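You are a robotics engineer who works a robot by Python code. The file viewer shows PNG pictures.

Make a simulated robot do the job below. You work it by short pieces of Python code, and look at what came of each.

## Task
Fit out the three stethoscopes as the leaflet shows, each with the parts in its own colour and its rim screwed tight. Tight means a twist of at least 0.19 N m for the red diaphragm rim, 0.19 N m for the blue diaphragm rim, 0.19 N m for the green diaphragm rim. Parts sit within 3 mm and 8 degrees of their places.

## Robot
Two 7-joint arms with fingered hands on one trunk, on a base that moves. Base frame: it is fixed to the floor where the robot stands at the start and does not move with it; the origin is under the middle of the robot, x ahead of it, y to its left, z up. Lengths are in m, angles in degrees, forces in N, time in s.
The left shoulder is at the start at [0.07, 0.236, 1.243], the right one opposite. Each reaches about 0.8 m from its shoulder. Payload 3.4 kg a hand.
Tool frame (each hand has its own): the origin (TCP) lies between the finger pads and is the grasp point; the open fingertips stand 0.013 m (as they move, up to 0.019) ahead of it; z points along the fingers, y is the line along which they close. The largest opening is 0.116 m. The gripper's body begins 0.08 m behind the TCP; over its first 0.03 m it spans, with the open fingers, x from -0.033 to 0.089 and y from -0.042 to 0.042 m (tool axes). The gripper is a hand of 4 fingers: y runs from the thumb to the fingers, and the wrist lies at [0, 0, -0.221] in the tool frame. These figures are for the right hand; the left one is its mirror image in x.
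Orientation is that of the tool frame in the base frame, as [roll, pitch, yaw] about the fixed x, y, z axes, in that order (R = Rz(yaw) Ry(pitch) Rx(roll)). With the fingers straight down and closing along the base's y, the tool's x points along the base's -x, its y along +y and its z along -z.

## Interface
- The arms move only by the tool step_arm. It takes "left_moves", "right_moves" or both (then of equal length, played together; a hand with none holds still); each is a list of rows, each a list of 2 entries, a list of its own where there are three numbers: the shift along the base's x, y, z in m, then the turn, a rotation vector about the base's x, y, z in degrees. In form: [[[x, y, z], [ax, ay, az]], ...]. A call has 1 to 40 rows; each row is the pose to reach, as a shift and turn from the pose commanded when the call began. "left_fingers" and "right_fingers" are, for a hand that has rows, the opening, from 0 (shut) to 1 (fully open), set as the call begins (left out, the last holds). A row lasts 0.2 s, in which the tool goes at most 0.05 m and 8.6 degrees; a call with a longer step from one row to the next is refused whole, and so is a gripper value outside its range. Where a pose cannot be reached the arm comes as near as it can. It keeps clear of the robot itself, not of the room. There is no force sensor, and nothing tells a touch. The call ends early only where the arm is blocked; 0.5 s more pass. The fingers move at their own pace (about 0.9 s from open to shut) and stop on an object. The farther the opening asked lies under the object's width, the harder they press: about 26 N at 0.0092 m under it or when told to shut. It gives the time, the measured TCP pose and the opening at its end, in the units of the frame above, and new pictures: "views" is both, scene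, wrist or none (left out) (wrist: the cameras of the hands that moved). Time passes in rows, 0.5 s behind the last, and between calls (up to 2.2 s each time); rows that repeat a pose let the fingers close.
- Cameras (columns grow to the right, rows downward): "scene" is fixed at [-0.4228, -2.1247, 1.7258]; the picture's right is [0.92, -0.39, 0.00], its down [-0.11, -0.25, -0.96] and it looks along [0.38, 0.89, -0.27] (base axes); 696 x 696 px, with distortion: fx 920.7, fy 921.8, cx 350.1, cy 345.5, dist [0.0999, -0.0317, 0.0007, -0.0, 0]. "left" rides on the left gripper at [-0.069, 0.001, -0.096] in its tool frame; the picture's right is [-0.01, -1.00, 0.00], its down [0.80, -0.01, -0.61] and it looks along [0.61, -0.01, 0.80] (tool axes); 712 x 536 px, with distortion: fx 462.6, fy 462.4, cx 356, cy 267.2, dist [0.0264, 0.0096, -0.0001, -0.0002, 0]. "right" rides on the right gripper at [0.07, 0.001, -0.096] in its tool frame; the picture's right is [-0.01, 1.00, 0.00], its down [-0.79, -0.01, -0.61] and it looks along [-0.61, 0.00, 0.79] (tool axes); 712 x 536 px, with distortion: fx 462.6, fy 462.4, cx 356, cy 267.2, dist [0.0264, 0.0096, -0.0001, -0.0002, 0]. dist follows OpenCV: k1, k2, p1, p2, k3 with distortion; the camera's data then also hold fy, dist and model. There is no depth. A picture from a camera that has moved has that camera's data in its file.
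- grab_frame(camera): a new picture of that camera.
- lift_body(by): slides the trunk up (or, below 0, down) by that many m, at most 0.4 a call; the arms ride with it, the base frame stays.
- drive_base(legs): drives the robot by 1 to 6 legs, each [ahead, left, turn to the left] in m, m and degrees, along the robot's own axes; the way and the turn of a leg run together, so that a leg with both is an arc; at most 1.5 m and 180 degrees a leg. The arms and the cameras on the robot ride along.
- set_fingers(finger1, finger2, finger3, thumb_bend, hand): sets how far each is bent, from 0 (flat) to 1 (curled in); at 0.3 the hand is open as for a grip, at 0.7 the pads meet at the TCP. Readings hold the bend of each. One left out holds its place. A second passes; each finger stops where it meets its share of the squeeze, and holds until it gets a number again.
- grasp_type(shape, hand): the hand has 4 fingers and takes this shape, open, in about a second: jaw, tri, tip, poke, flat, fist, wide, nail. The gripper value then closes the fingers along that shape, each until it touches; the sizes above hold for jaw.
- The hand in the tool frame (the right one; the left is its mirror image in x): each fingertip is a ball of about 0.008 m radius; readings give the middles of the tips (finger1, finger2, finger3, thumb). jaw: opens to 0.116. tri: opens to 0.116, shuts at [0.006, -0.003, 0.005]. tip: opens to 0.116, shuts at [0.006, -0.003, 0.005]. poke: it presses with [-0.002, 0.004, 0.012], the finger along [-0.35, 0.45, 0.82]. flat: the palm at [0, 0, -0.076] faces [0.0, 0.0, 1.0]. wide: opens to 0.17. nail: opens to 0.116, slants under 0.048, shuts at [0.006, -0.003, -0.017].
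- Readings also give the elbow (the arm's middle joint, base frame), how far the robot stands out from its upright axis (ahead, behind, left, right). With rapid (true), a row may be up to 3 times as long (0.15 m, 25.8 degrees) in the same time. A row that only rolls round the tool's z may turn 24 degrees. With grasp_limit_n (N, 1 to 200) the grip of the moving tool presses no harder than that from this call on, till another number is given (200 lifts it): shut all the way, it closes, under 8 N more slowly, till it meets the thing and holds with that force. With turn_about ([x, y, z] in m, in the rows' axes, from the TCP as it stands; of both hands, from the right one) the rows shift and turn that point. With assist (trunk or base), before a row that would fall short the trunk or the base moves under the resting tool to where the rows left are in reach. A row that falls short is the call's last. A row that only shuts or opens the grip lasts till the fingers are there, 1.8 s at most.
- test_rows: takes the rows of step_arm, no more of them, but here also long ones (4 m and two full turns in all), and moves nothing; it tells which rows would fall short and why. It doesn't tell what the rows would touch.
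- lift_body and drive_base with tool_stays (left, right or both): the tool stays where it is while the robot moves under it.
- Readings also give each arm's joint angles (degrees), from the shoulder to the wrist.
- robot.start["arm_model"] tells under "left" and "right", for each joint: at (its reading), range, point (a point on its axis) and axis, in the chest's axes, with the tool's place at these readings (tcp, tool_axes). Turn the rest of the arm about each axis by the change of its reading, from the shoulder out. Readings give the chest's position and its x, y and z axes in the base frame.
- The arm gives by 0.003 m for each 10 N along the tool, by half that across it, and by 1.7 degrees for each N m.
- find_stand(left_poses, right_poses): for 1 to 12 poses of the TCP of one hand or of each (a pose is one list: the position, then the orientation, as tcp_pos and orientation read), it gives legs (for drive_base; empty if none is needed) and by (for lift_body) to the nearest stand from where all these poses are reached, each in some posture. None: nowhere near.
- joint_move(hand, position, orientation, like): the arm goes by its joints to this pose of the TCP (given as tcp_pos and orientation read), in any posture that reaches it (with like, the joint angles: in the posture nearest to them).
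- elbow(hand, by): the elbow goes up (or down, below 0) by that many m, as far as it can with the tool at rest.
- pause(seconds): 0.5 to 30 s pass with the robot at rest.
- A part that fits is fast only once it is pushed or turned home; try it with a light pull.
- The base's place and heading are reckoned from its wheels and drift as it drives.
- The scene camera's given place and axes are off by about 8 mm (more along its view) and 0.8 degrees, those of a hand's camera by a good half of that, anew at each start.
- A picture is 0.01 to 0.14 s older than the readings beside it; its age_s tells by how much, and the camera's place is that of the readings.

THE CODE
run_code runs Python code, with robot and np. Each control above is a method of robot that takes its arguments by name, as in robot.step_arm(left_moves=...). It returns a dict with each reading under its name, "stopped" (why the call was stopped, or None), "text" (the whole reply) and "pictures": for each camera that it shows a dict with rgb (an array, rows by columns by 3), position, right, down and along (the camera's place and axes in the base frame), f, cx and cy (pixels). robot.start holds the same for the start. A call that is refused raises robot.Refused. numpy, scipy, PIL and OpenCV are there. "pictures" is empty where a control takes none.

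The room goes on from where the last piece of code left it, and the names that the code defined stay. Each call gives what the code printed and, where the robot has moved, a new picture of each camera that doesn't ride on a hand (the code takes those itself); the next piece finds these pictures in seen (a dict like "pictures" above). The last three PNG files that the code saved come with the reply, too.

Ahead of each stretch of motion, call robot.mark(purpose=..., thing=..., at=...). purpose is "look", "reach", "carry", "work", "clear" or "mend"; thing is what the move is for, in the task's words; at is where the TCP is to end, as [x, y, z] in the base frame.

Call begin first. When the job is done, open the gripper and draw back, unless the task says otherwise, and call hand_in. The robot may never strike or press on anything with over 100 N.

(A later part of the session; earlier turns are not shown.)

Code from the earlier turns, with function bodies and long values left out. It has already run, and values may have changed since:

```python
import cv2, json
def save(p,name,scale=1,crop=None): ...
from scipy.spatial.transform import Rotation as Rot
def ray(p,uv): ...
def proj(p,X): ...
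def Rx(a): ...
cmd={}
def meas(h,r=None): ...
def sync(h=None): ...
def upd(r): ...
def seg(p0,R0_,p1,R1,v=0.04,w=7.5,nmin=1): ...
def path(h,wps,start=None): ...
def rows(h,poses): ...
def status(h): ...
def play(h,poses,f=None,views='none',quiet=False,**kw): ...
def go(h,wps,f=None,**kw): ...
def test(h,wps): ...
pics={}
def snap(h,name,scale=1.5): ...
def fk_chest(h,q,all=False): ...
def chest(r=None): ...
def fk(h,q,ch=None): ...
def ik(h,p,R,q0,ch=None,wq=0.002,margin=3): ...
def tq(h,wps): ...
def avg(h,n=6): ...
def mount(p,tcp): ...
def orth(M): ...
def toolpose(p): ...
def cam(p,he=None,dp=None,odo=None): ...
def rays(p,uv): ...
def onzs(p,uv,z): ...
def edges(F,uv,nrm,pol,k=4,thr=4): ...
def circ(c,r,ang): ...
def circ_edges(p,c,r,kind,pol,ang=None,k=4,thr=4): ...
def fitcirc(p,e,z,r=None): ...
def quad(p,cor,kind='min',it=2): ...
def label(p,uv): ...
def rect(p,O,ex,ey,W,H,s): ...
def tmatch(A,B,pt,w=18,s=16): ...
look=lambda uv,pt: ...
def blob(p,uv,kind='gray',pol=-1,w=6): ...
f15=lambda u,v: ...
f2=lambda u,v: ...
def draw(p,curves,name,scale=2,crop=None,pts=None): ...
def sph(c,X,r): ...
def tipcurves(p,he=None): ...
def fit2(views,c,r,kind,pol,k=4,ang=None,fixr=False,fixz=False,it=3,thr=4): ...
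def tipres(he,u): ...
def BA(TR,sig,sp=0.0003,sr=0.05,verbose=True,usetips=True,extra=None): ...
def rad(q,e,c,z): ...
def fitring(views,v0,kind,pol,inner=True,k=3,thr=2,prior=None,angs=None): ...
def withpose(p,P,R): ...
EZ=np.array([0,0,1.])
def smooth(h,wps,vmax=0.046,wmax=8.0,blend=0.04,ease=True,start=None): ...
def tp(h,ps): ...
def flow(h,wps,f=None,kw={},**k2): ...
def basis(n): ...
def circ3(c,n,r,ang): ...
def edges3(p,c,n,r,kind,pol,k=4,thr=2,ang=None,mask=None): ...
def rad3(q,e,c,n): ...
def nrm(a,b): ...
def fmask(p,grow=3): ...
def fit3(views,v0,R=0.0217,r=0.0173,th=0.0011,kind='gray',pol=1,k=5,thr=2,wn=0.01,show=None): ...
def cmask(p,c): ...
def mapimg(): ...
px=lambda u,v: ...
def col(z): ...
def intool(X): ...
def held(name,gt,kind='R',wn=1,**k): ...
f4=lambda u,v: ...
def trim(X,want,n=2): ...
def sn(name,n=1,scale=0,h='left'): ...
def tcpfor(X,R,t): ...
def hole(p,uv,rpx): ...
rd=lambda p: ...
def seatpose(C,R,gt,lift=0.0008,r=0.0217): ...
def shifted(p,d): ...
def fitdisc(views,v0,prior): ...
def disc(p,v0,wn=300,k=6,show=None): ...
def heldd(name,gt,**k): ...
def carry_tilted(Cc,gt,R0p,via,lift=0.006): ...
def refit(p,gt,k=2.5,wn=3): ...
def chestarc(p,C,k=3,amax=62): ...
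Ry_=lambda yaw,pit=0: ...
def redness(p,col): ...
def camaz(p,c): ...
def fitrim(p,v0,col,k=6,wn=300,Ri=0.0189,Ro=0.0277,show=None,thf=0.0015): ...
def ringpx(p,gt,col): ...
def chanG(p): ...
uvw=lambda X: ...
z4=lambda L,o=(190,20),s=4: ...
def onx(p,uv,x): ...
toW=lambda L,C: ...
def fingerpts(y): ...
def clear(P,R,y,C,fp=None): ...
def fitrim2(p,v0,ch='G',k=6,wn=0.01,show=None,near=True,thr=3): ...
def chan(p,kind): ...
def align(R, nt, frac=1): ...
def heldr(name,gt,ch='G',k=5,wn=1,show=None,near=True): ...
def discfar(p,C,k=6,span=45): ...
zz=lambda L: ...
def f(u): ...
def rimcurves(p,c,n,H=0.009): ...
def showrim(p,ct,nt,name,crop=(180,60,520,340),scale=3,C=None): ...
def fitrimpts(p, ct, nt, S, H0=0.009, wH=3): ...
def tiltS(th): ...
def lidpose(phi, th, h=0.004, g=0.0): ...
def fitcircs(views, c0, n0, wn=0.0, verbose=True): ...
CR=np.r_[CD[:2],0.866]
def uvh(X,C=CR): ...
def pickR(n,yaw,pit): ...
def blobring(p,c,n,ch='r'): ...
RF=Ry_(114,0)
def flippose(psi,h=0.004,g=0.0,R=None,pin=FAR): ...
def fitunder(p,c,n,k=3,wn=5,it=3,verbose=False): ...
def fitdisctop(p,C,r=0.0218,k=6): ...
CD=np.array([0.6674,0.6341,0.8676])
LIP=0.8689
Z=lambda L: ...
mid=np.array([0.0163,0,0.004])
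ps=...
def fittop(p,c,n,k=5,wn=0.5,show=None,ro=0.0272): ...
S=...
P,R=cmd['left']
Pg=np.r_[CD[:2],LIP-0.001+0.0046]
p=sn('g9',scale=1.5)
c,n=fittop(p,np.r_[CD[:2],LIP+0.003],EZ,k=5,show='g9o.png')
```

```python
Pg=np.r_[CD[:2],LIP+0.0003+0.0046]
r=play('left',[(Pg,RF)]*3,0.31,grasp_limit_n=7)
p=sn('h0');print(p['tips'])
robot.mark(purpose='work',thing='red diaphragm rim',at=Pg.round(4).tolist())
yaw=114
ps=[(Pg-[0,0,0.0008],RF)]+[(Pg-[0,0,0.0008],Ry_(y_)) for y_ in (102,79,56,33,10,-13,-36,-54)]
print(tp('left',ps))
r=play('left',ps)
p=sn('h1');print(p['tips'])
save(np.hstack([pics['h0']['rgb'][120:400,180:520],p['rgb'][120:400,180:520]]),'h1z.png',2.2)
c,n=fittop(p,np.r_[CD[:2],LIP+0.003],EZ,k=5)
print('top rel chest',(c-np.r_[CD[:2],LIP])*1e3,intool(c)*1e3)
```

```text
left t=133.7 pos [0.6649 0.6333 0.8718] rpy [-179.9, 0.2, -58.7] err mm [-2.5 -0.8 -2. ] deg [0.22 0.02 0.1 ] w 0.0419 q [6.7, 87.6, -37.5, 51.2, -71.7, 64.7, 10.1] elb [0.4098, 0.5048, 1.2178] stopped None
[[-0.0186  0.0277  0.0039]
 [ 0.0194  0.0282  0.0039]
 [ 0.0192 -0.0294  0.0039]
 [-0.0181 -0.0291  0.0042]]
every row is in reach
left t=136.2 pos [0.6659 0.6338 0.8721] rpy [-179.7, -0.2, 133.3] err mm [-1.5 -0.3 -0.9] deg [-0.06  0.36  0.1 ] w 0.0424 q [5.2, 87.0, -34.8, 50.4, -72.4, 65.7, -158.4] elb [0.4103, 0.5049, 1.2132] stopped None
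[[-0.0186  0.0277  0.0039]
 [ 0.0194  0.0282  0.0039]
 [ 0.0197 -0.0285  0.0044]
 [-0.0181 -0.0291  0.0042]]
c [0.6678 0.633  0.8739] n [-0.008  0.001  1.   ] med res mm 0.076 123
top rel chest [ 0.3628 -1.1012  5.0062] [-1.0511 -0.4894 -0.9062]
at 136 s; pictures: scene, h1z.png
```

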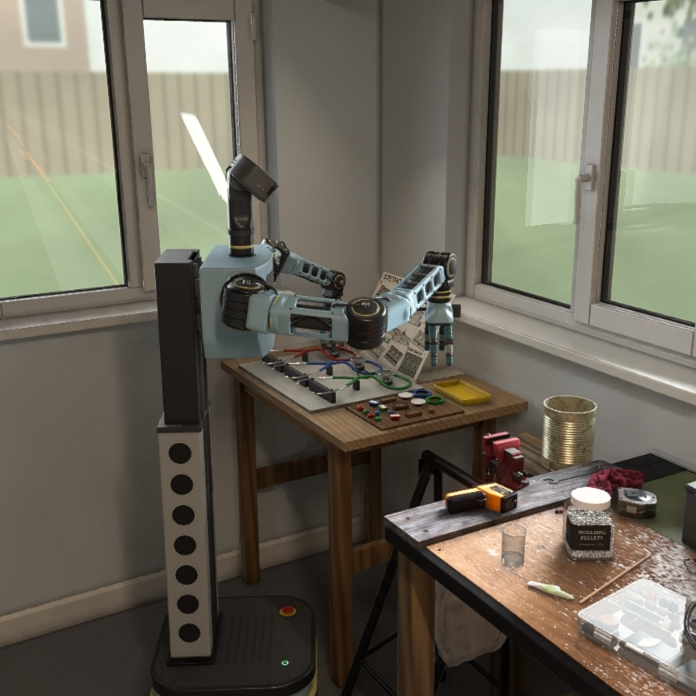

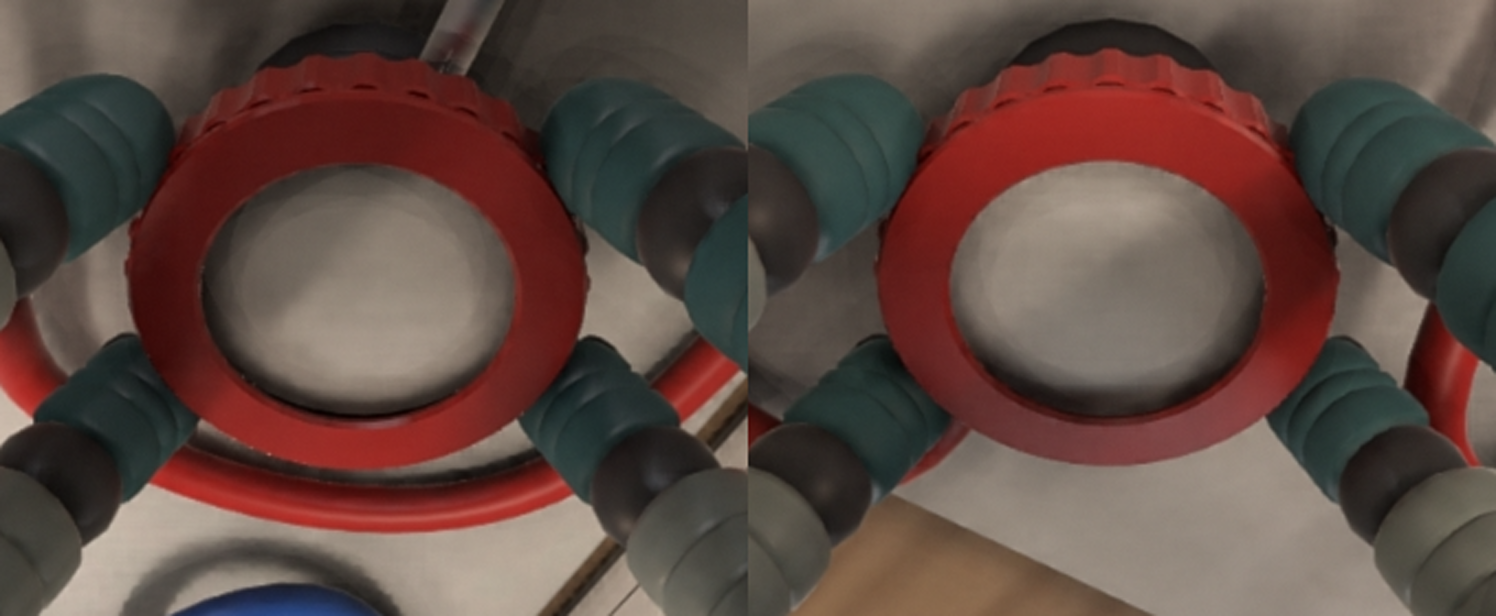

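```python
for dz in(0,0.003,0.005,0.007): print(dz,np.round(min(clear(Pg+[0,0,dz],Ry_(y_),0.0345,CR)[:,0].min() for y_ in range(0,180,3)),1))
def rollrows(P,y0,y1,step=23.5):
    n=int(np.ceil(abs(y1-y0)/step));return [(P,Ry_(y0+(y1-y0)*(i+1)/n)) for i in range(n)]
Pu=Pg+[0,0,0.005];Pl=Pg-[0,0,0.001]
P,R=cmd['left']
ps=[(P,R),(Pu,Ry_(-50))]+rollrows(Pu,-50,266)+[(Pl,Ry_(270))]*2
print(len(ps))
try: print(tp('left',ps))
except Exception as e: print(e)
```

```text
0 -1.4
0.003 0.3
0.005 1.7
0.007 3.1
18
left hand would fall short: row 10, 11, 12, 13, 14, 15, 16, 17, 18 (row 10: joint 7 at its end (1 is at the shoulder); short by 0.001 m and 160.0 degrees; another posture of the arm reaches the last pose; with assist the robot looks for a place from which the 
at 136 s; pictures: scene
```

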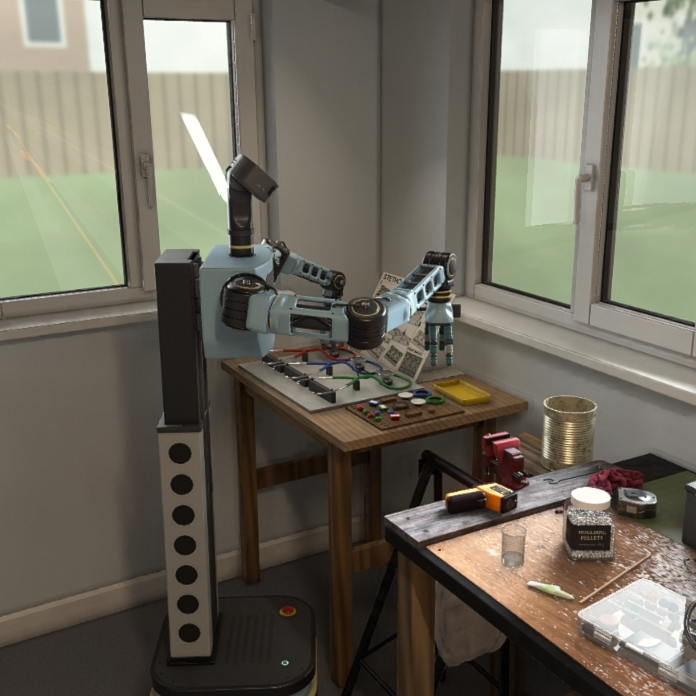

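```python
def rows(h,poses):
    p0,R0_=cmd[h];out=[];prev=np.zeros(3)
    for p_,R in poses:
        v=np.degrees(Rot.from_matrix(R@R0_.T).as_rotvec());a=np.linalg.norm(v)
        if a>1e-6:
            alt=v*(a-360)/a
            if np.linalg.norm(alt-prev)<np.linalg.norm(v-prev): v=alt
        prev=v;out.append([(np.array(p_)-p0).tolist(),v.tolist()])
    return out
Pu=Pg+[0,0,0.006]
ps=[(P,R),(Pu,Ry_(-50))]+rollrows(Pu,-50,262)+[(Pl,Ry_(266))]*2
t=tp('left',ps);print(t)
if t.startswith('every'):
    r=play('left',ps,0.46)
    p=sn('h2',scale=1.5);print(p['tips'])
    c,n=fittop(p,np.r_[CD[:2],LIP+0.003],EZ,k=5)
    print('top rel chest',(c-np.r_[CD[:2],LIP])*1e3,intool(c)*1e3)
```

```text
every row is in reach
left t=141.0 pos [0.6647 0.6342 0.874 ] rpy [-179.8, 0.3, 93.0] err mm [-2.7  0.1  1.2] deg [-0.31  0.18 -0.2 ] w 0.0519 q [7.7, 86.9, -37.3, 49.9, -72.1, 65.8, 161.0] elb [0.4124, 0.5015, 1.2152] stopped None
[[-0.0197  0.0341  0.0052]
 [ 0.0197  0.034   0.0043]
 [ 0.0187 -0.0343  0.0042]
 [-0.0183 -0.0335  0.0044]]
c [0.6679 0.633  0.8723] n [-0.005 -0.007  1.   ] med res mm 0.051 120
top rel chest [ 0.5136 -1.1171  3.4188] [-1.144   0.4504  0.4812]
at 141 s; pictures: scene, h2.png
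```

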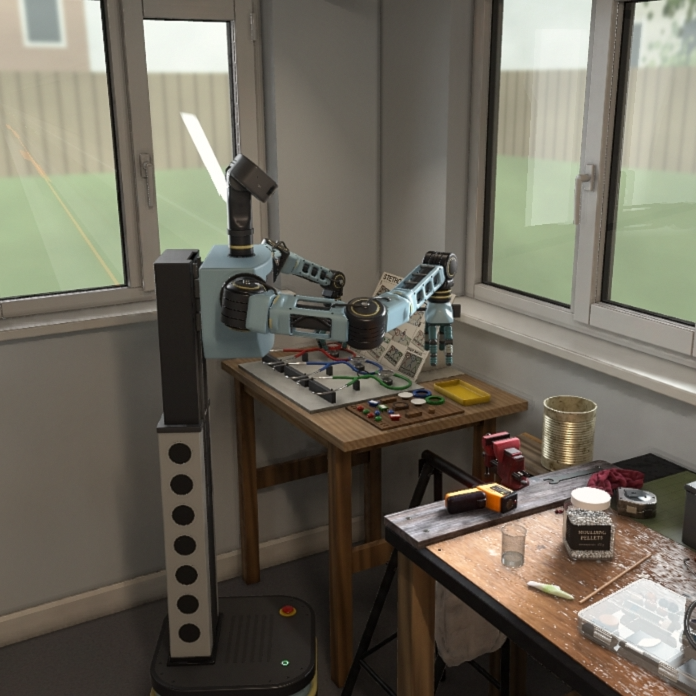

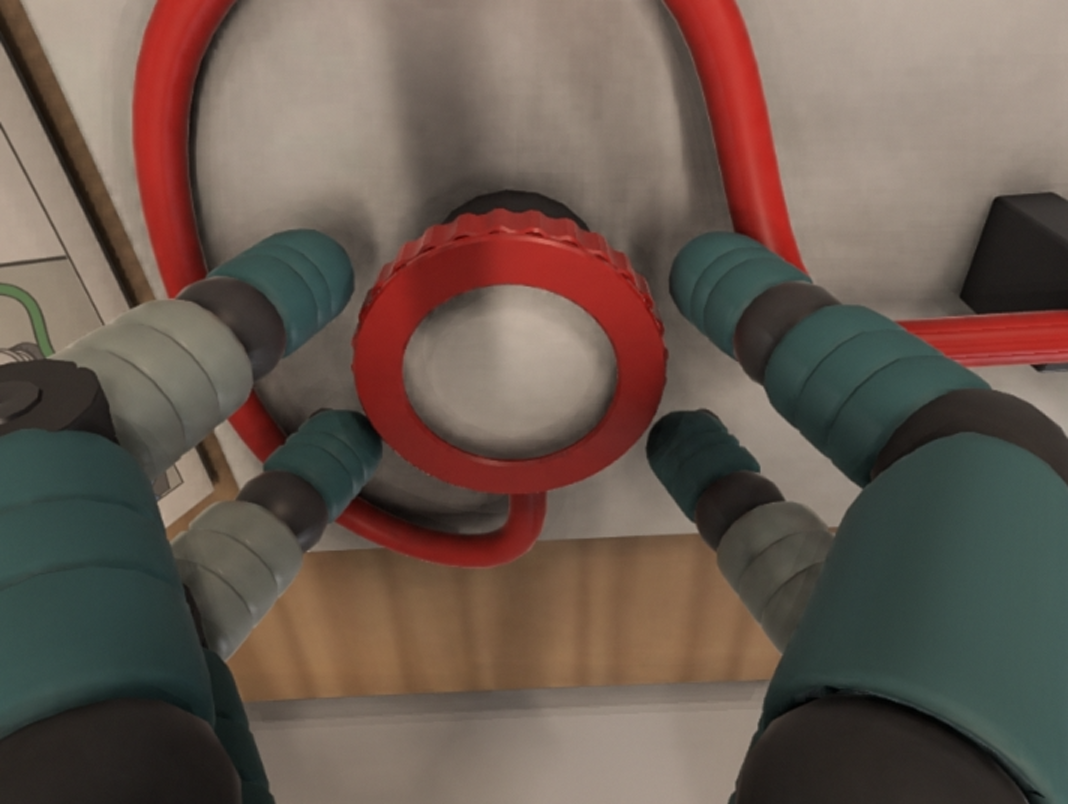

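```python
Pl=np.array([0.6677,0.6335,Pl[2]])
r=play('left',[(Pl,Ry_(266))]*2,0.29,grasp_limit_n=11)
p0_=sn('h3')
r=play('left',rollrows(Pl,266,126))
p=sn('h4');print(p['tips'])
def ribphase(p,c,n,N=None):
    # brightness along the rib tops on the camera side, in tool azimuth
    q=cam(p);P,R=p['cmd'];ang=np.radians(np.arange(140,220,0.25))
    out=[]
    for d in (0.0035,0.005,0.0065):
        X=c+np.outer(np.cos(ang),R[:,0])*0.0279+np.outer(np.sin(ang),R[:,1])*0.0279-n*d
        uv=proj(q,X).astype(np.float32);out.append(cv2.remap(p['rgb'][...,0].astype(np.float32),uv[:,0][None],uv[:,1][None],cv2.INTER_CUBIC)[0])
    return np.mean(out,0)
save(np.vstack([pics[k]['rgb'][125:215,220:470] for k in('h3','h4')]),'h4z.png',5)
c,n=fittop(p,np.r_[CD[:2],LIP+0.003],EZ,k=5)
print('top rel chest',(c-np.r_[CD[:2],LIP])*1e3,intool(c)*1e3)
```

```text
left t=142.6 pos [0.6649 0.6341 0.8738] rpy [-179.8, 0.2, 92.9] err mm [-2.8  0.6  1. ] deg [-0.21  0.19 -0.3 ] w 0.0405 q [7.6, 87.1, -37.4, 50.2, -72.0, 65.6, 161.1] elb [0.4124, 0.5015, 1.2152] stopped None
left t=144.5 pos [0.6657 0.6336 0.8736] rpy [179.8, 0.3, -46.6] err mm [-2.   0.1  0.8] deg [0.08 0.35 0.2 ] w 0.0405 q [6.2, 87.0, -35.7, 50.6, -72.8, 65.7, 22.2] elb [0.413, 0.5022, 1.215] stopped None
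[[-0.019   0.0292  0.0045]
 [ 0.0197  0.0277  0.005 ]
 [ 0.0189 -0.0266  0.0051]
 [-0.0189 -0.0278  0.0033]]
c [0.6668 0.6339 0.8722] n [-0.007  0.005  1.   ] med res mm 0.057 119
top rel chest [-0.5996 -0.2249  3.2949] [-0.8893  0.399   0.6051]
at 144 s; pictures: scene, h4z.png
```

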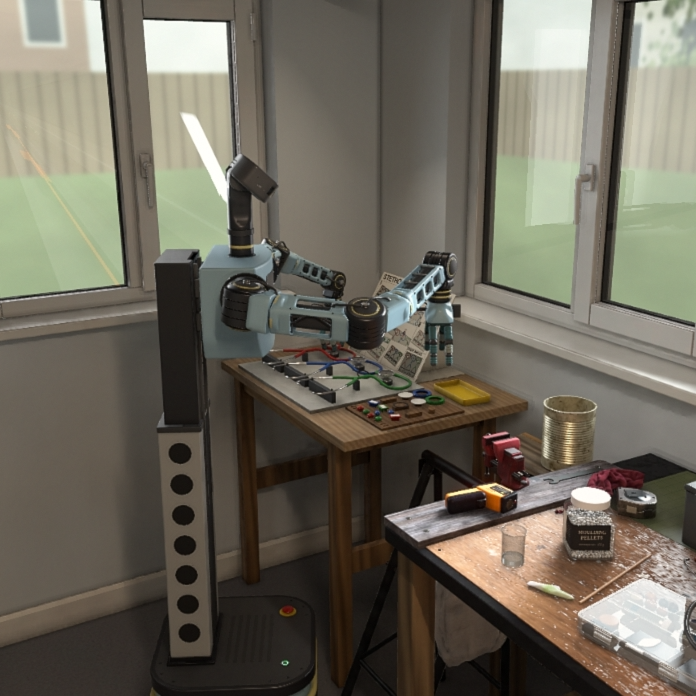

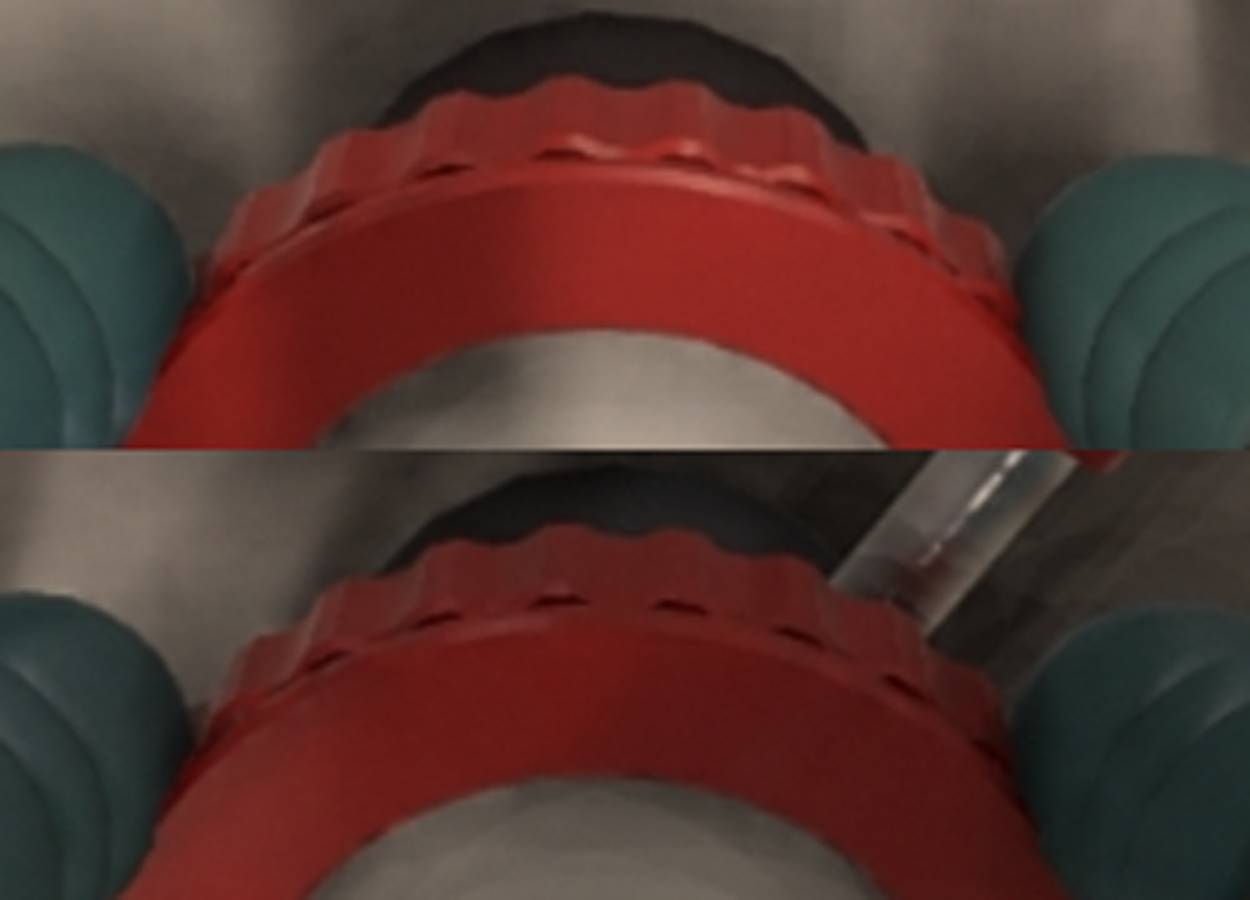

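```python
r=play('left',rollrows(Pl,126,32))
p=sn('h5');print(p['tips'])
save(np.vstack([pics[k]['rgb'][125:215,220:470] for k in('h4','h5')]),'h4z.png',5)
c,n=fittop(p,np.r_[CD[:2],LIP+0.003],EZ,k=5)
print('top rel chest',(c-np.r_[CD[:2],LIP])*1e3,intool(c)*1e3)
```

```text
left t=146.0 pos [0.6649 0.6329 0.8718] rpy [179.9, -0.2, -140.7] err mm [-2.8 -0.6 -1. ] deg [-0.05  0.22  0.1 ] w 0.0403 q [5.0, 87.1, -34.6, 50.7, -72.6, 65.5, -72.1] elb [0.4093, 0.505, 1.2133] stopped None
[[-0.019   0.0292  0.0045]
 [ 0.0197  0.0277  0.005 ]
 [ 0.0189 -0.0266  0.0051]
 [-0.0189 -0.0278  0.0033]]
c [0.6679 0.6344 0.872 ] n [ 0.005 -0.     1.   ] med res mm 0.054 122
top rel chest [0.5432 0.3077 3.1434] [-0.7622  0.5497  0.7566]
at 146 s; pictures: scene, h4z.png
```

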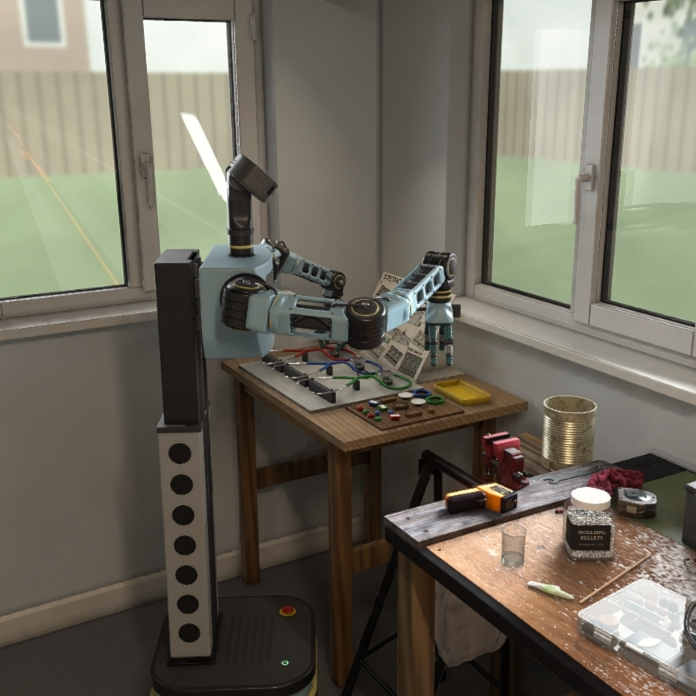

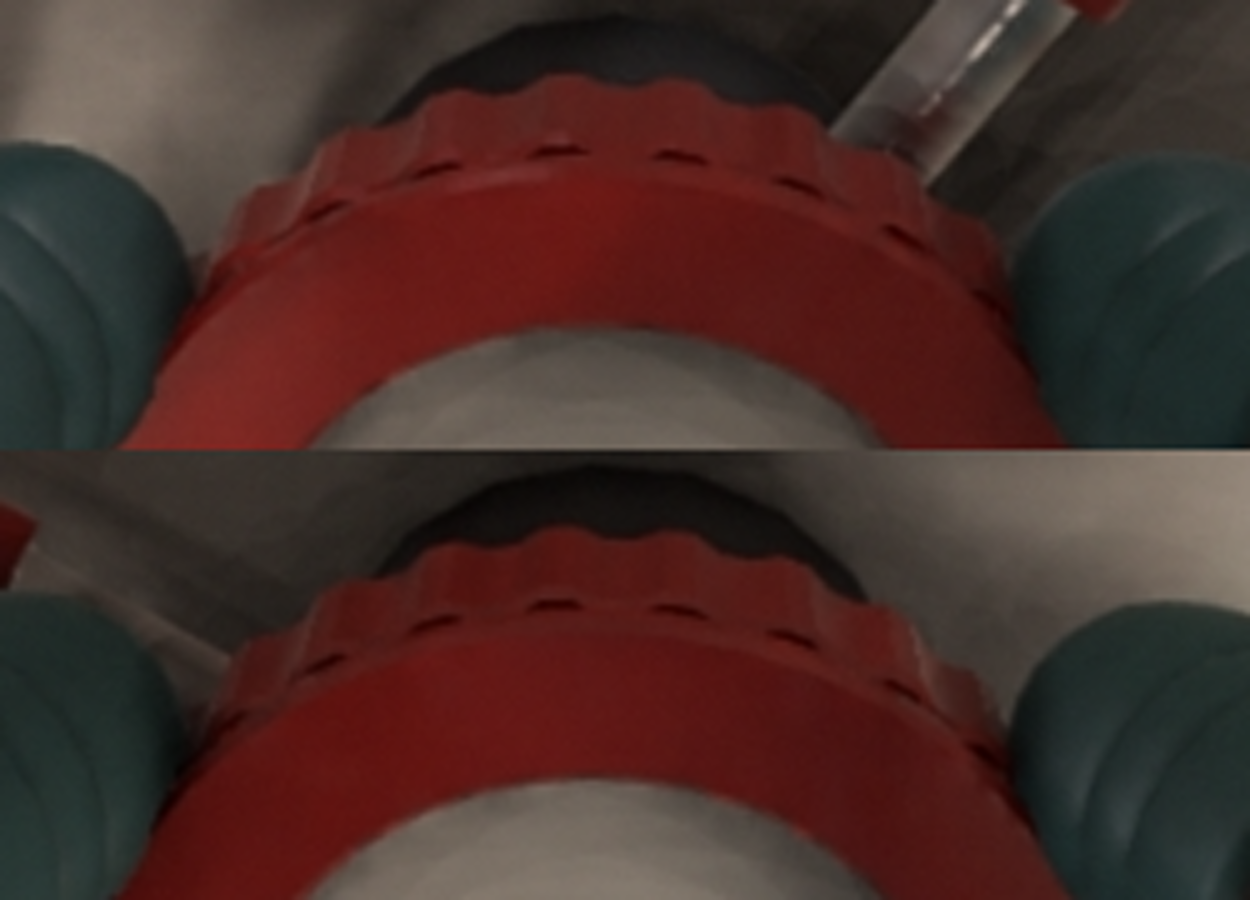

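```python
r=play('left',rollrows(Pl,32,-60))
p=sn('h6');print(p['tips'])
save(np.vstack([pics[k]['rgb'][125:215,220:470] for k in('h5','h6')]),'h4z.png',5)
c,n=fittop(p,np.r_[CD[:2],LIP+0.003],EZ,k=5)
print('top rel chest',(c-np.r_[CD[:2],LIP])*1e3,intool(c)*1e3)
save(np.hstack([pics[k]['rgb'][120:350,220:470] for k in('h1','h6')]),'h6z.png',3)
```

```text
left t=147.5 pos [0.6652 0.6335 0.8717] rpy [-179.7, 0.0, 127.2] err mm [-2.5  0.  -1.1] deg [-0.18  0.24 -0.  ] w 0.0402 q [4.0, 86.9, -33.3, 50.5, -72.7, 65.8, -164.3] elb [0.4093, 0.505, 1.2133] stopped None
[[-0.0193  0.0275  0.004 ]
 [ 0.019   0.0279  0.0039]
 [ 0.0197 -0.0275  0.0036]
 [-0.0198 -0.0275  0.0042]]
c [0.6684 0.6329 0.8723] n [ 0.003 -0.001  1.   ] med res mm 0.047 120
top rel chest [ 1.0134 -1.1867  3.3972] [-0.8986  0.2135  0.5028]
at 147 s; pictures: scene, h4z.png, h6z.png
```

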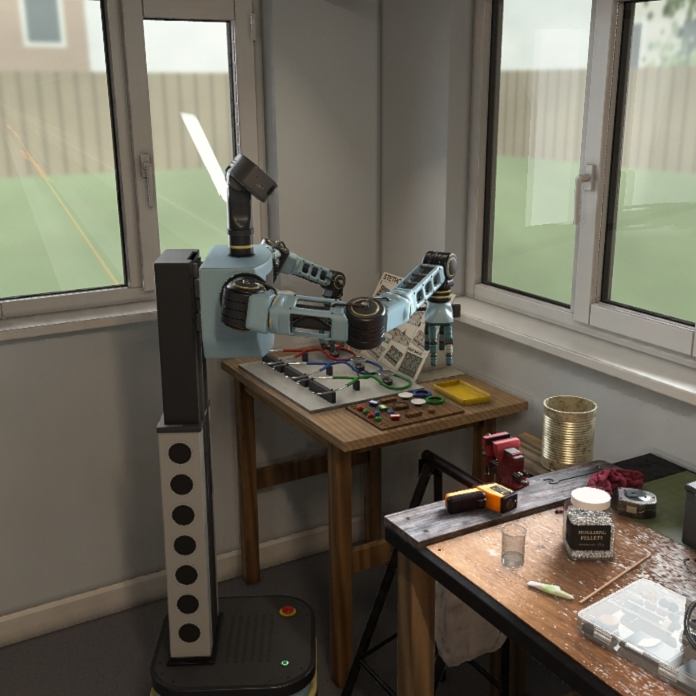

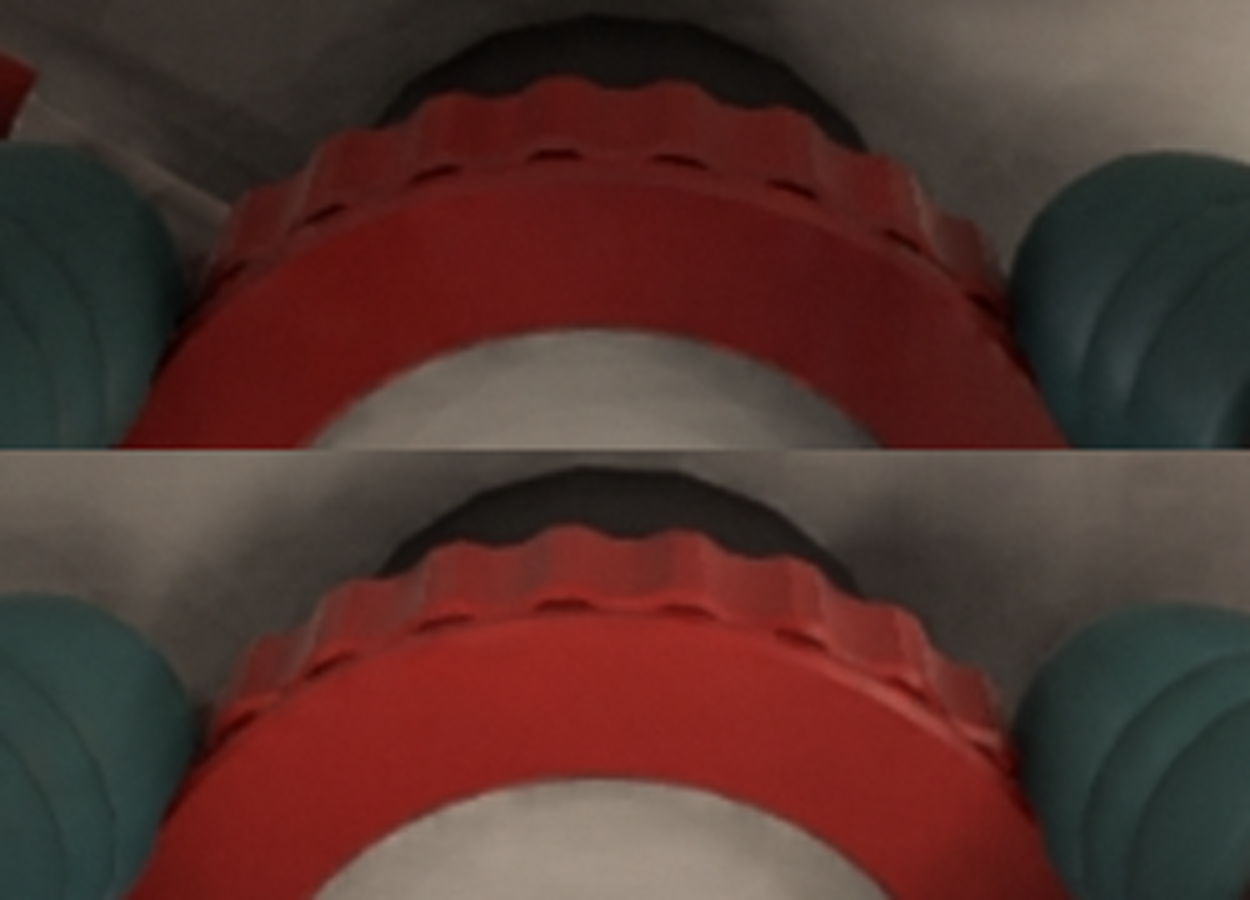

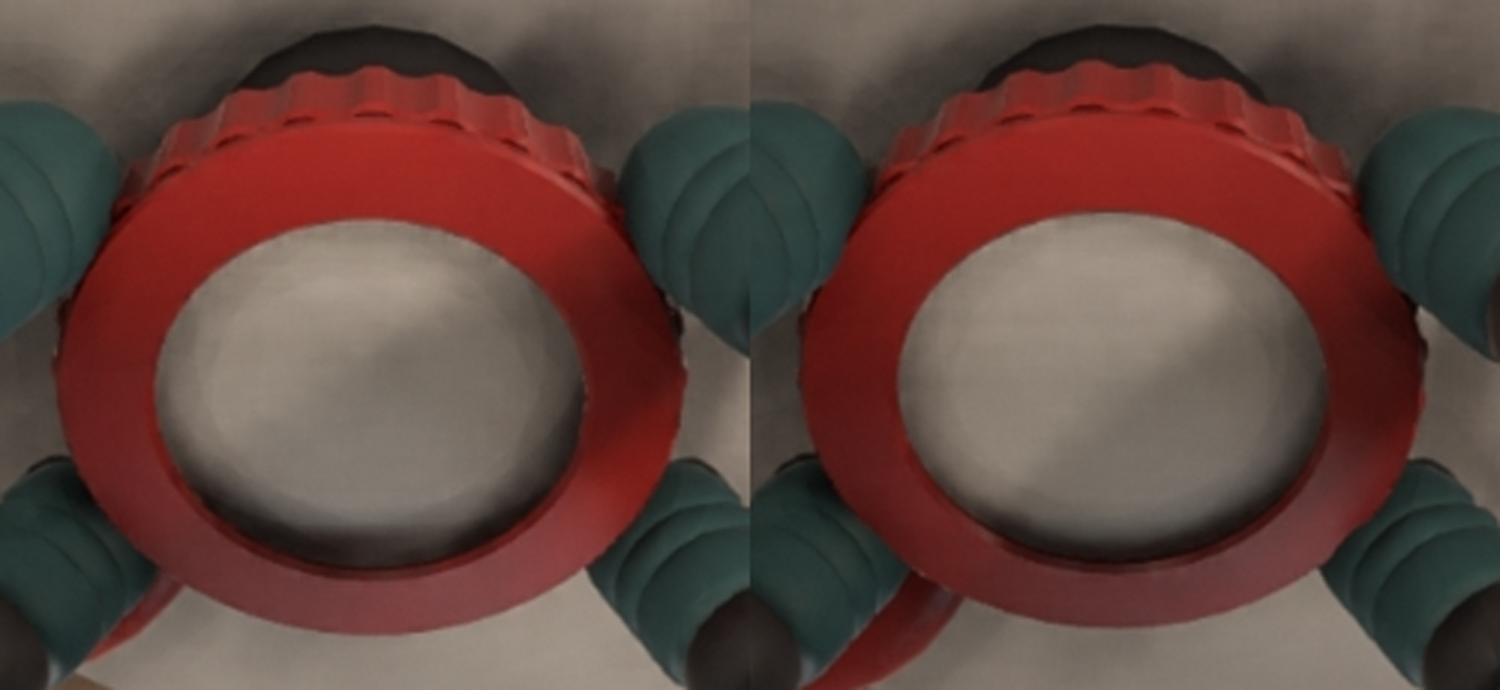

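```python
def rewind(P,y0,y1,Pn=None,f=0.46,up=0.007):
    Pu=np.array(P)+[0,0,up];Pn=P if Pn is None else Pn
    ps=[(np.array(P),Ry_(y0)),(Pu,Ry_(y0+6))]+rollrows(Pu,y0+6,y1-6,23.9)+[(np.array(Pn),Ry_(y1))]
    return play('left',ps,f)
Pl2=Pl-[0,0,0.0008]
r=rewind(Pl,-60,266,Pl2)
p=sn('h7');c,n=fittop(p,np.r_[CD[:2],LIP+0.002],EZ,k=5)
print('top rel chest',(c-np.r_[CD[:2],LIP])*1e3,intool(c)*1e3)
r=play('left',[(Pl2,Ry_(266))]*2,0.29,grasp_limit_n=11)
p=sn('h8')
r=play('left',rollrows(Pl2,266,126))
p=sn('h9');print(p['tips'])
save(np.vstack([pics[k]['rgb'][125:215,220:470] for k in('h8','h9')]),'h4z.png',5)
```

```text
left t=152.8 pos [0.6661 0.6328 0.8734] rpy [-179.7, 0.4, 93.2] err mm [-1.6 -0.7  1.4] deg [-0.42  0.28 -0.  ] w 0.0534 q [7.3, 86.5, -36.0, 49.7, -73.0, 66.3, 161.3] elb [0.4104, 0.5055, 1.2126] stopped None
c [0.6675 0.6334 0.8705] n [-0.008 -0.008  1.   ] med res mm 0.053 124
top rel chest [ 0.0536 -0.6868  1.6158] [-0.0729 -0.2509  1.4842]
left t=154.0 pos [0.6645 0.6338 0.8718] rpy [-179.7, 0.4, 93.2] err mm [-3.2  0.3 -0.2] deg [-0.42  0.28 -0.  ] w 0.041 q [7.1, 86.4, -36.0, 49.7, -73.0, 66.1, 161.3] elb [0.4104, 0.5055, 1.2126] stopped None
left t=155.9 pos [0.6648 0.6336 0.8714] rpy [179.8, -0.1, -46.7] err mm [-2.9  0.1 -0.6] deg [-0.21  0.08  0.1 ] w 0.041 q [4.8, 87.1, -34.7, 50.6, -72.2, 65.2, 21.8] elb [0.4111, 0.509, 1.2143] stopped None
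[[-0.0198  0.0278  0.0039]
 [ 0.0186  0.0273  0.0041]
 [ 0.0188 -0.0277  0.0038]
 [-0.0187 -0.0286  0.0042]]
at 156 s; pictures: scene, h4z.png
```

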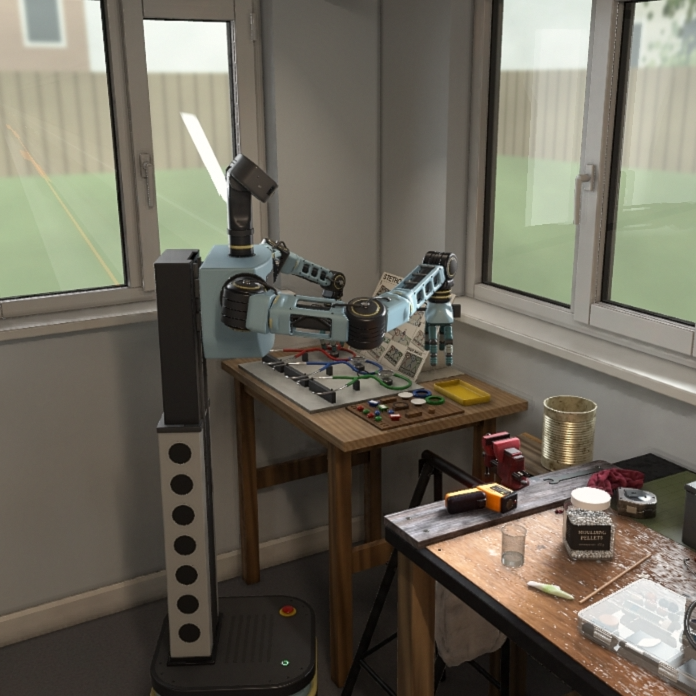

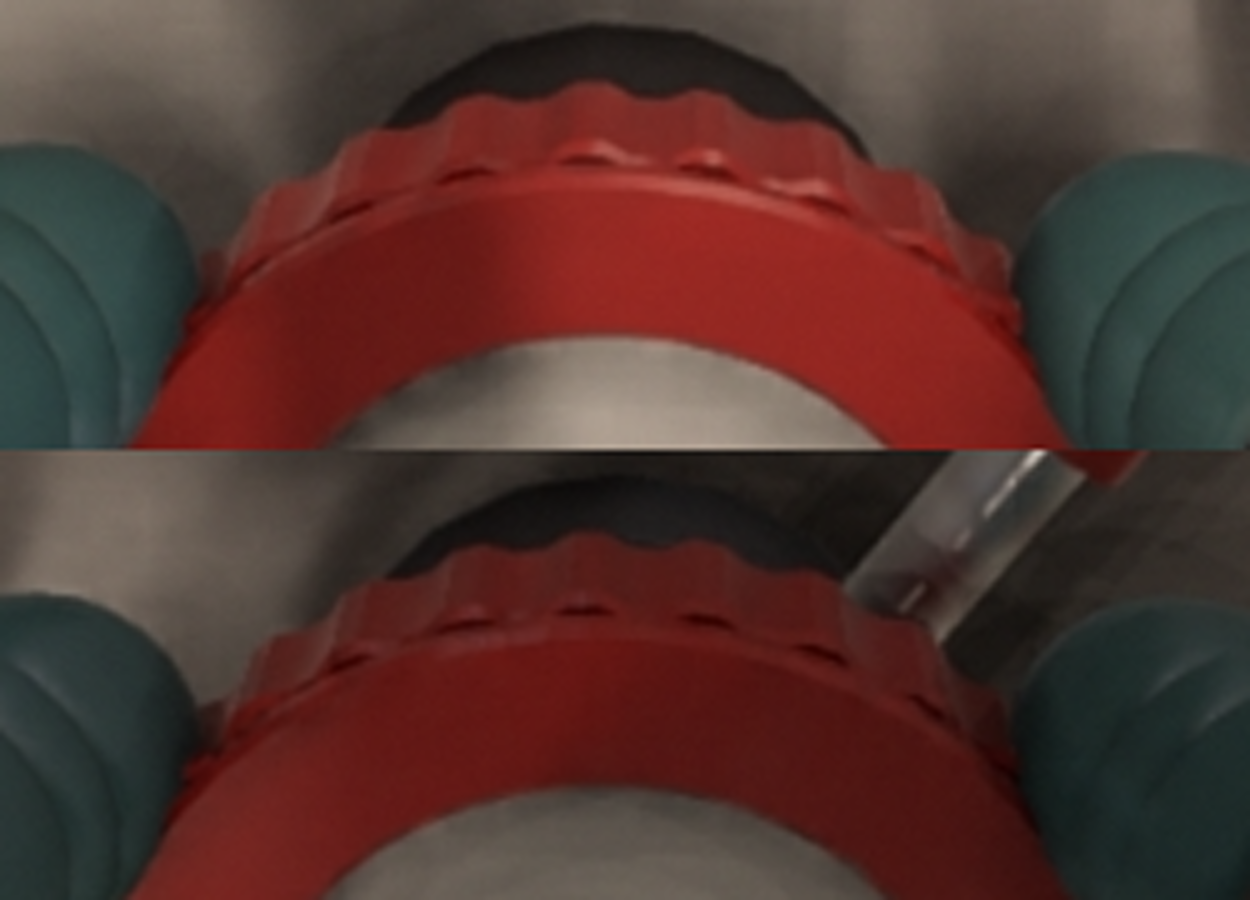

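```python
save(np.vstack([np.hstack([pics[k]['rgb'][255:345,255:425] for k in ks]) for ks in(('h3','h8'),('h4','h9'),('h0','h1'))]),'h6z.png',4)
def bellfit(p,C,r=0.0185,z=0.84):
    q=cam(p);d=q['position']-np.r_[C[:2],z];a,b=basis(EZ);az=np.degrees(np.arctan2(d@b,d@a))
    return q,az
for k in('h0','h1','h2','h3','h4','h5','h6','h7','h8','h9'):
    p_=pics[k];c,n=fittop(p_,np.r_[CD[:2],LIP+0.003],EZ,k=5,wn=50)
    q=cam(p_);g=p_['rgb'].astype(float).mean(2)
    col=g[110:150,335:350].mean(1);d=np.diff(col);i=np.argmin(d[:28]);y=110+i+0.5+0.5*(d[i-1]-d[i+1])/(d[i-1]-2*d[i]+d[i+1])
    o,dv=ray(q,np.array([342,y]));dd=-p_['cmd'][1][:,0]
    t=(0.0185-(o-c)@dd)/(dv@dd);X=o+t*dv
    print(k,'bell row',round(y,2),'rim top over bell edge mm',round((c[2]-X[2])*1e3,2))
```

```text
c [0.667  0.6349 0.8748] n [-0.007 -0.003  1.   ] med res mm 0.106 113
h0 bell row 130.41 rim top over bell edge mm 42.29
c [0.6677 0.6331 0.8738] n [-0.007  0.     1.   ] med res mm 0.066 124
h1 bell row 128.35 rim top over bell edge mm 43.77
c [0.6679 0.633  0.8723] n [-0.005 -0.007  1.   ] med res mm 0.05 120
h2 bell row 126.47 rim top over bell edge mm 43.61
c [0.6681 0.6325 0.8725] n [-0.003 -0.007  1.   ] med res mm 0.066 116
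h3 bell row 127.31 rim top over bell edge mm 43.54
c [0.6668 0.6339 0.8722] n [-0.006  0.005  1.   ] med res mm 0.057 119
h4 bell row 127.63 rim top over bell edge mm 43.14
c [0.668  0.6344 0.8721] n [ 0.004 -0.001  1.   ] med res mm 0.054 122
h5 bell row 127.62 rim top over bell edge mm 43.34
c [0.6684 0.6329 0.8723] n [ 0.002 -0.002  1.   ] med res mm 0.048 121
h6 bell row 128.01 rim top over bell edge mm 42.91
c [0.6675 0.6334 0.8705] n [-0.008 -0.008  1.   ] med res mm 0.055 124
h7 bell row 129.69 rim top over bell edge mm 42.69
c [0.6678 0.6328 0.872 ] n [-0.008 -0.005  1.   ] med res mm 0.05 114
h8 bell row 129.47 rim top over bell edge mm 42.59
c [0.6673 0.6338 0.8717] n [-0.002  0.006  1.   ] med res mm 0.047 121
h9 bell row 129.64 rim top over bell edge mm 42.62
at 156 s; pictures: h6z.png
```

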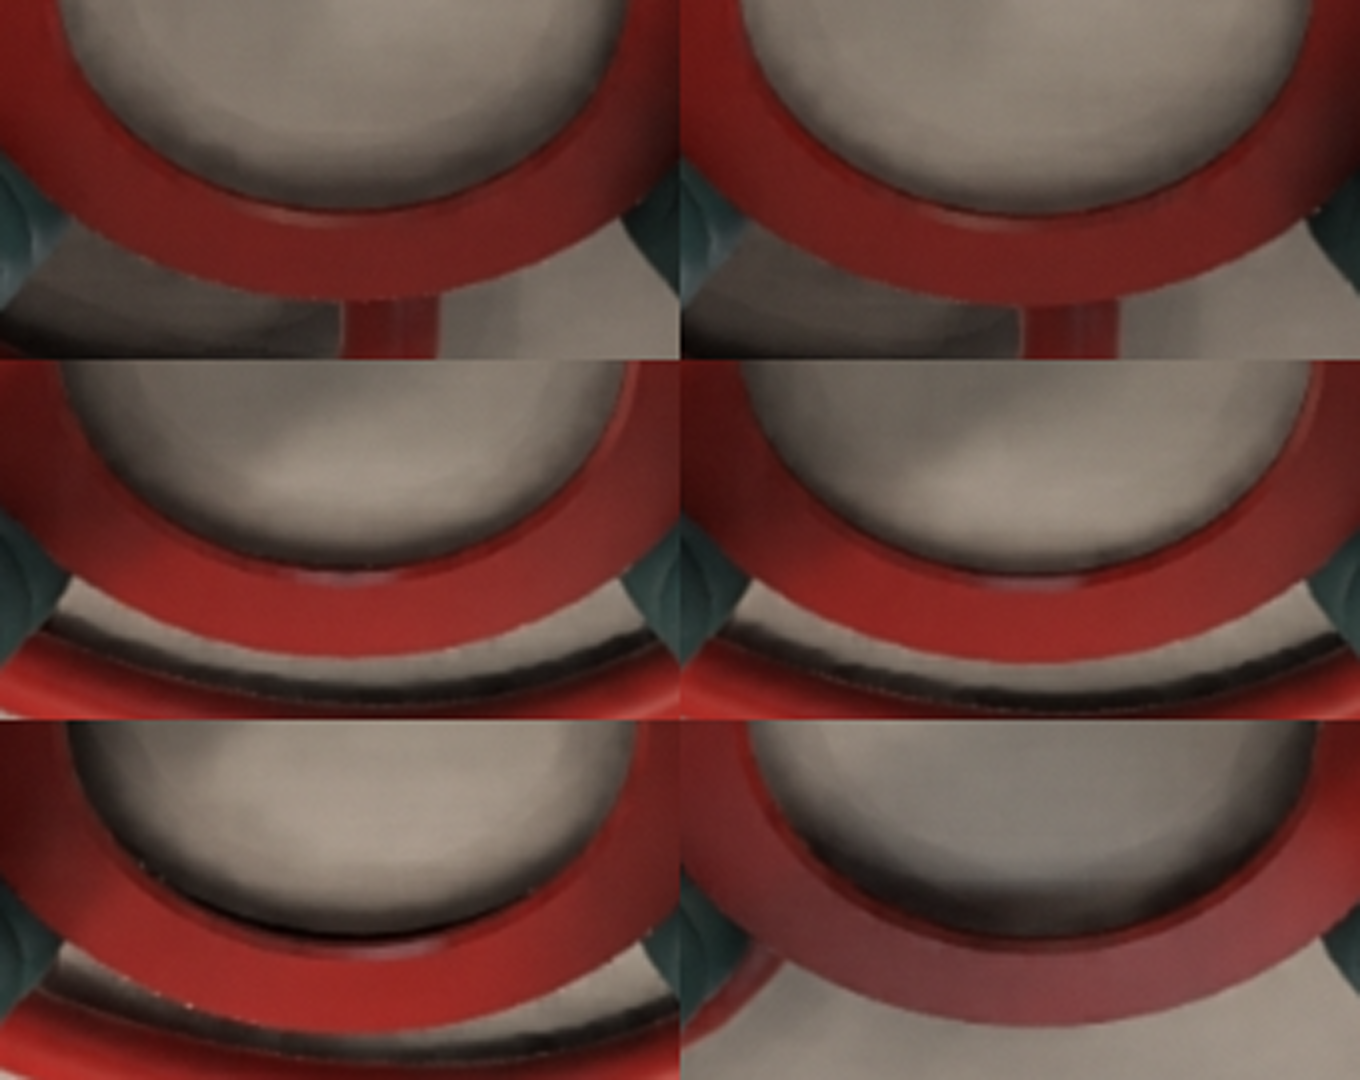

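```python
def ribs(p):
    c,n=fittop_q(p);q=cam(p);P,R=p['cmd'];ang=np.arange(145,215.1,0.25);a=np.radians(ang)
    G=np.float32(chan(p,'r'))
    rr=np.arange(0.0262,0.0296,0.0001)
    X=c[None,None]+rr[:,None,None]*(np.outer(np.cos(a),R[:,0])+np.outer(np.sin(a),R[:,1]))[None]-n*0.009
    uv=proj(q,X.reshape(-1,3)).reshape(len(rr),len(a),2).astype(np.float32)
    im=cv2.remap(G,uv[...,0],uv[...,1],cv2.INTER_CUBIC)
    lo=im[-3:].mean(0);hi=im[:3].mean(0);prof=np.clip((im-lo)/(hi-lo+1e-6),0,1).sum(0)
    prof=prof-np.polyval(np.polyfit(ang-180,prof,3),ang-180);w=np.hanning(len(ang))
    z=(prof*w*np.exp(-1j*NR*a)).sum();return round(float(np.degrees(np.angle(z))/NR),2),round(abs(z)/w.sum(),2)
import io,contextlib
def fittop_q(p):
    P,R=p['cmd']
    with contextlib.redirect_stdout(io.StringIO()): return fittop(p,P+R@np.array([-0.0005,0,0.0005]),EZ,k=5,wn=50)
for NR in(28,30,32,36): print(NR,[ribs(pics[k]) for k in('h3','h4','h5','h6','h8','h9')])
r=play('left',rollrows(Pl2,126,32))
p=sn('i0');print(p['tips'])
save(np.vstack([pics[k]['rgb'][125:215,220:470] for k in('h9','i0')]),'h4z.png',5)
```

```text
28 [(3.85, np.float64(1.17)), (4.15, np.float64(1.43)), (4.02, np.float64(1.42)), (4.1, np.float64(1.33)), (1.44, np.float64(1.26)), (1.99, np.float64(1.4))]
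30 [(3.56, np.float64(1.43)), (3.84, np.float64(1.7)), (3.74, np.float64(1.65)), (3.72, np.float64(1.53)), (1.3, np.float64(1.49)), (1.77, np.float64(1.65))]
32 [(3.31, np.float64(1.45)), (3.56, np.float64(1.67)), (3.5, np.float64(1.59)), (3.42, np.float64(1.48)), (1.17, np.float64(1.45)), (1.57, np.float64(1.62))]
36 [(2.94, np.float64(0.84)), (3.08, np.float64(0.89)), (3.15, np.float64(0.83)), (2.92, np.float64(0.76)), (0.97, np.float64(0.76)), (1.23, np.float64(0.84))]
left t=157.3 pos [0.6644 0.6335 0.8714] rpy [-179.9, -0.1, -140.0] err mm [-3.3  0.  -0.6] deg [-0.14  0.01  0.8 ] w 0.041 q [4.0, 86.7, -33.4, 50.2, -72.5, 65.4, -71.8] elb [0.4145, 0.5052, 1.2138] stopped None
[[-0.0198  0.0278  0.0039]
 [ 0.019   0.0264  0.0043]
 [ 0.0188 -0.0277  0.0038]
 [-0.019  -0.0273  0.0039]]
at 157 s; pictures: scene, h4z.png
```

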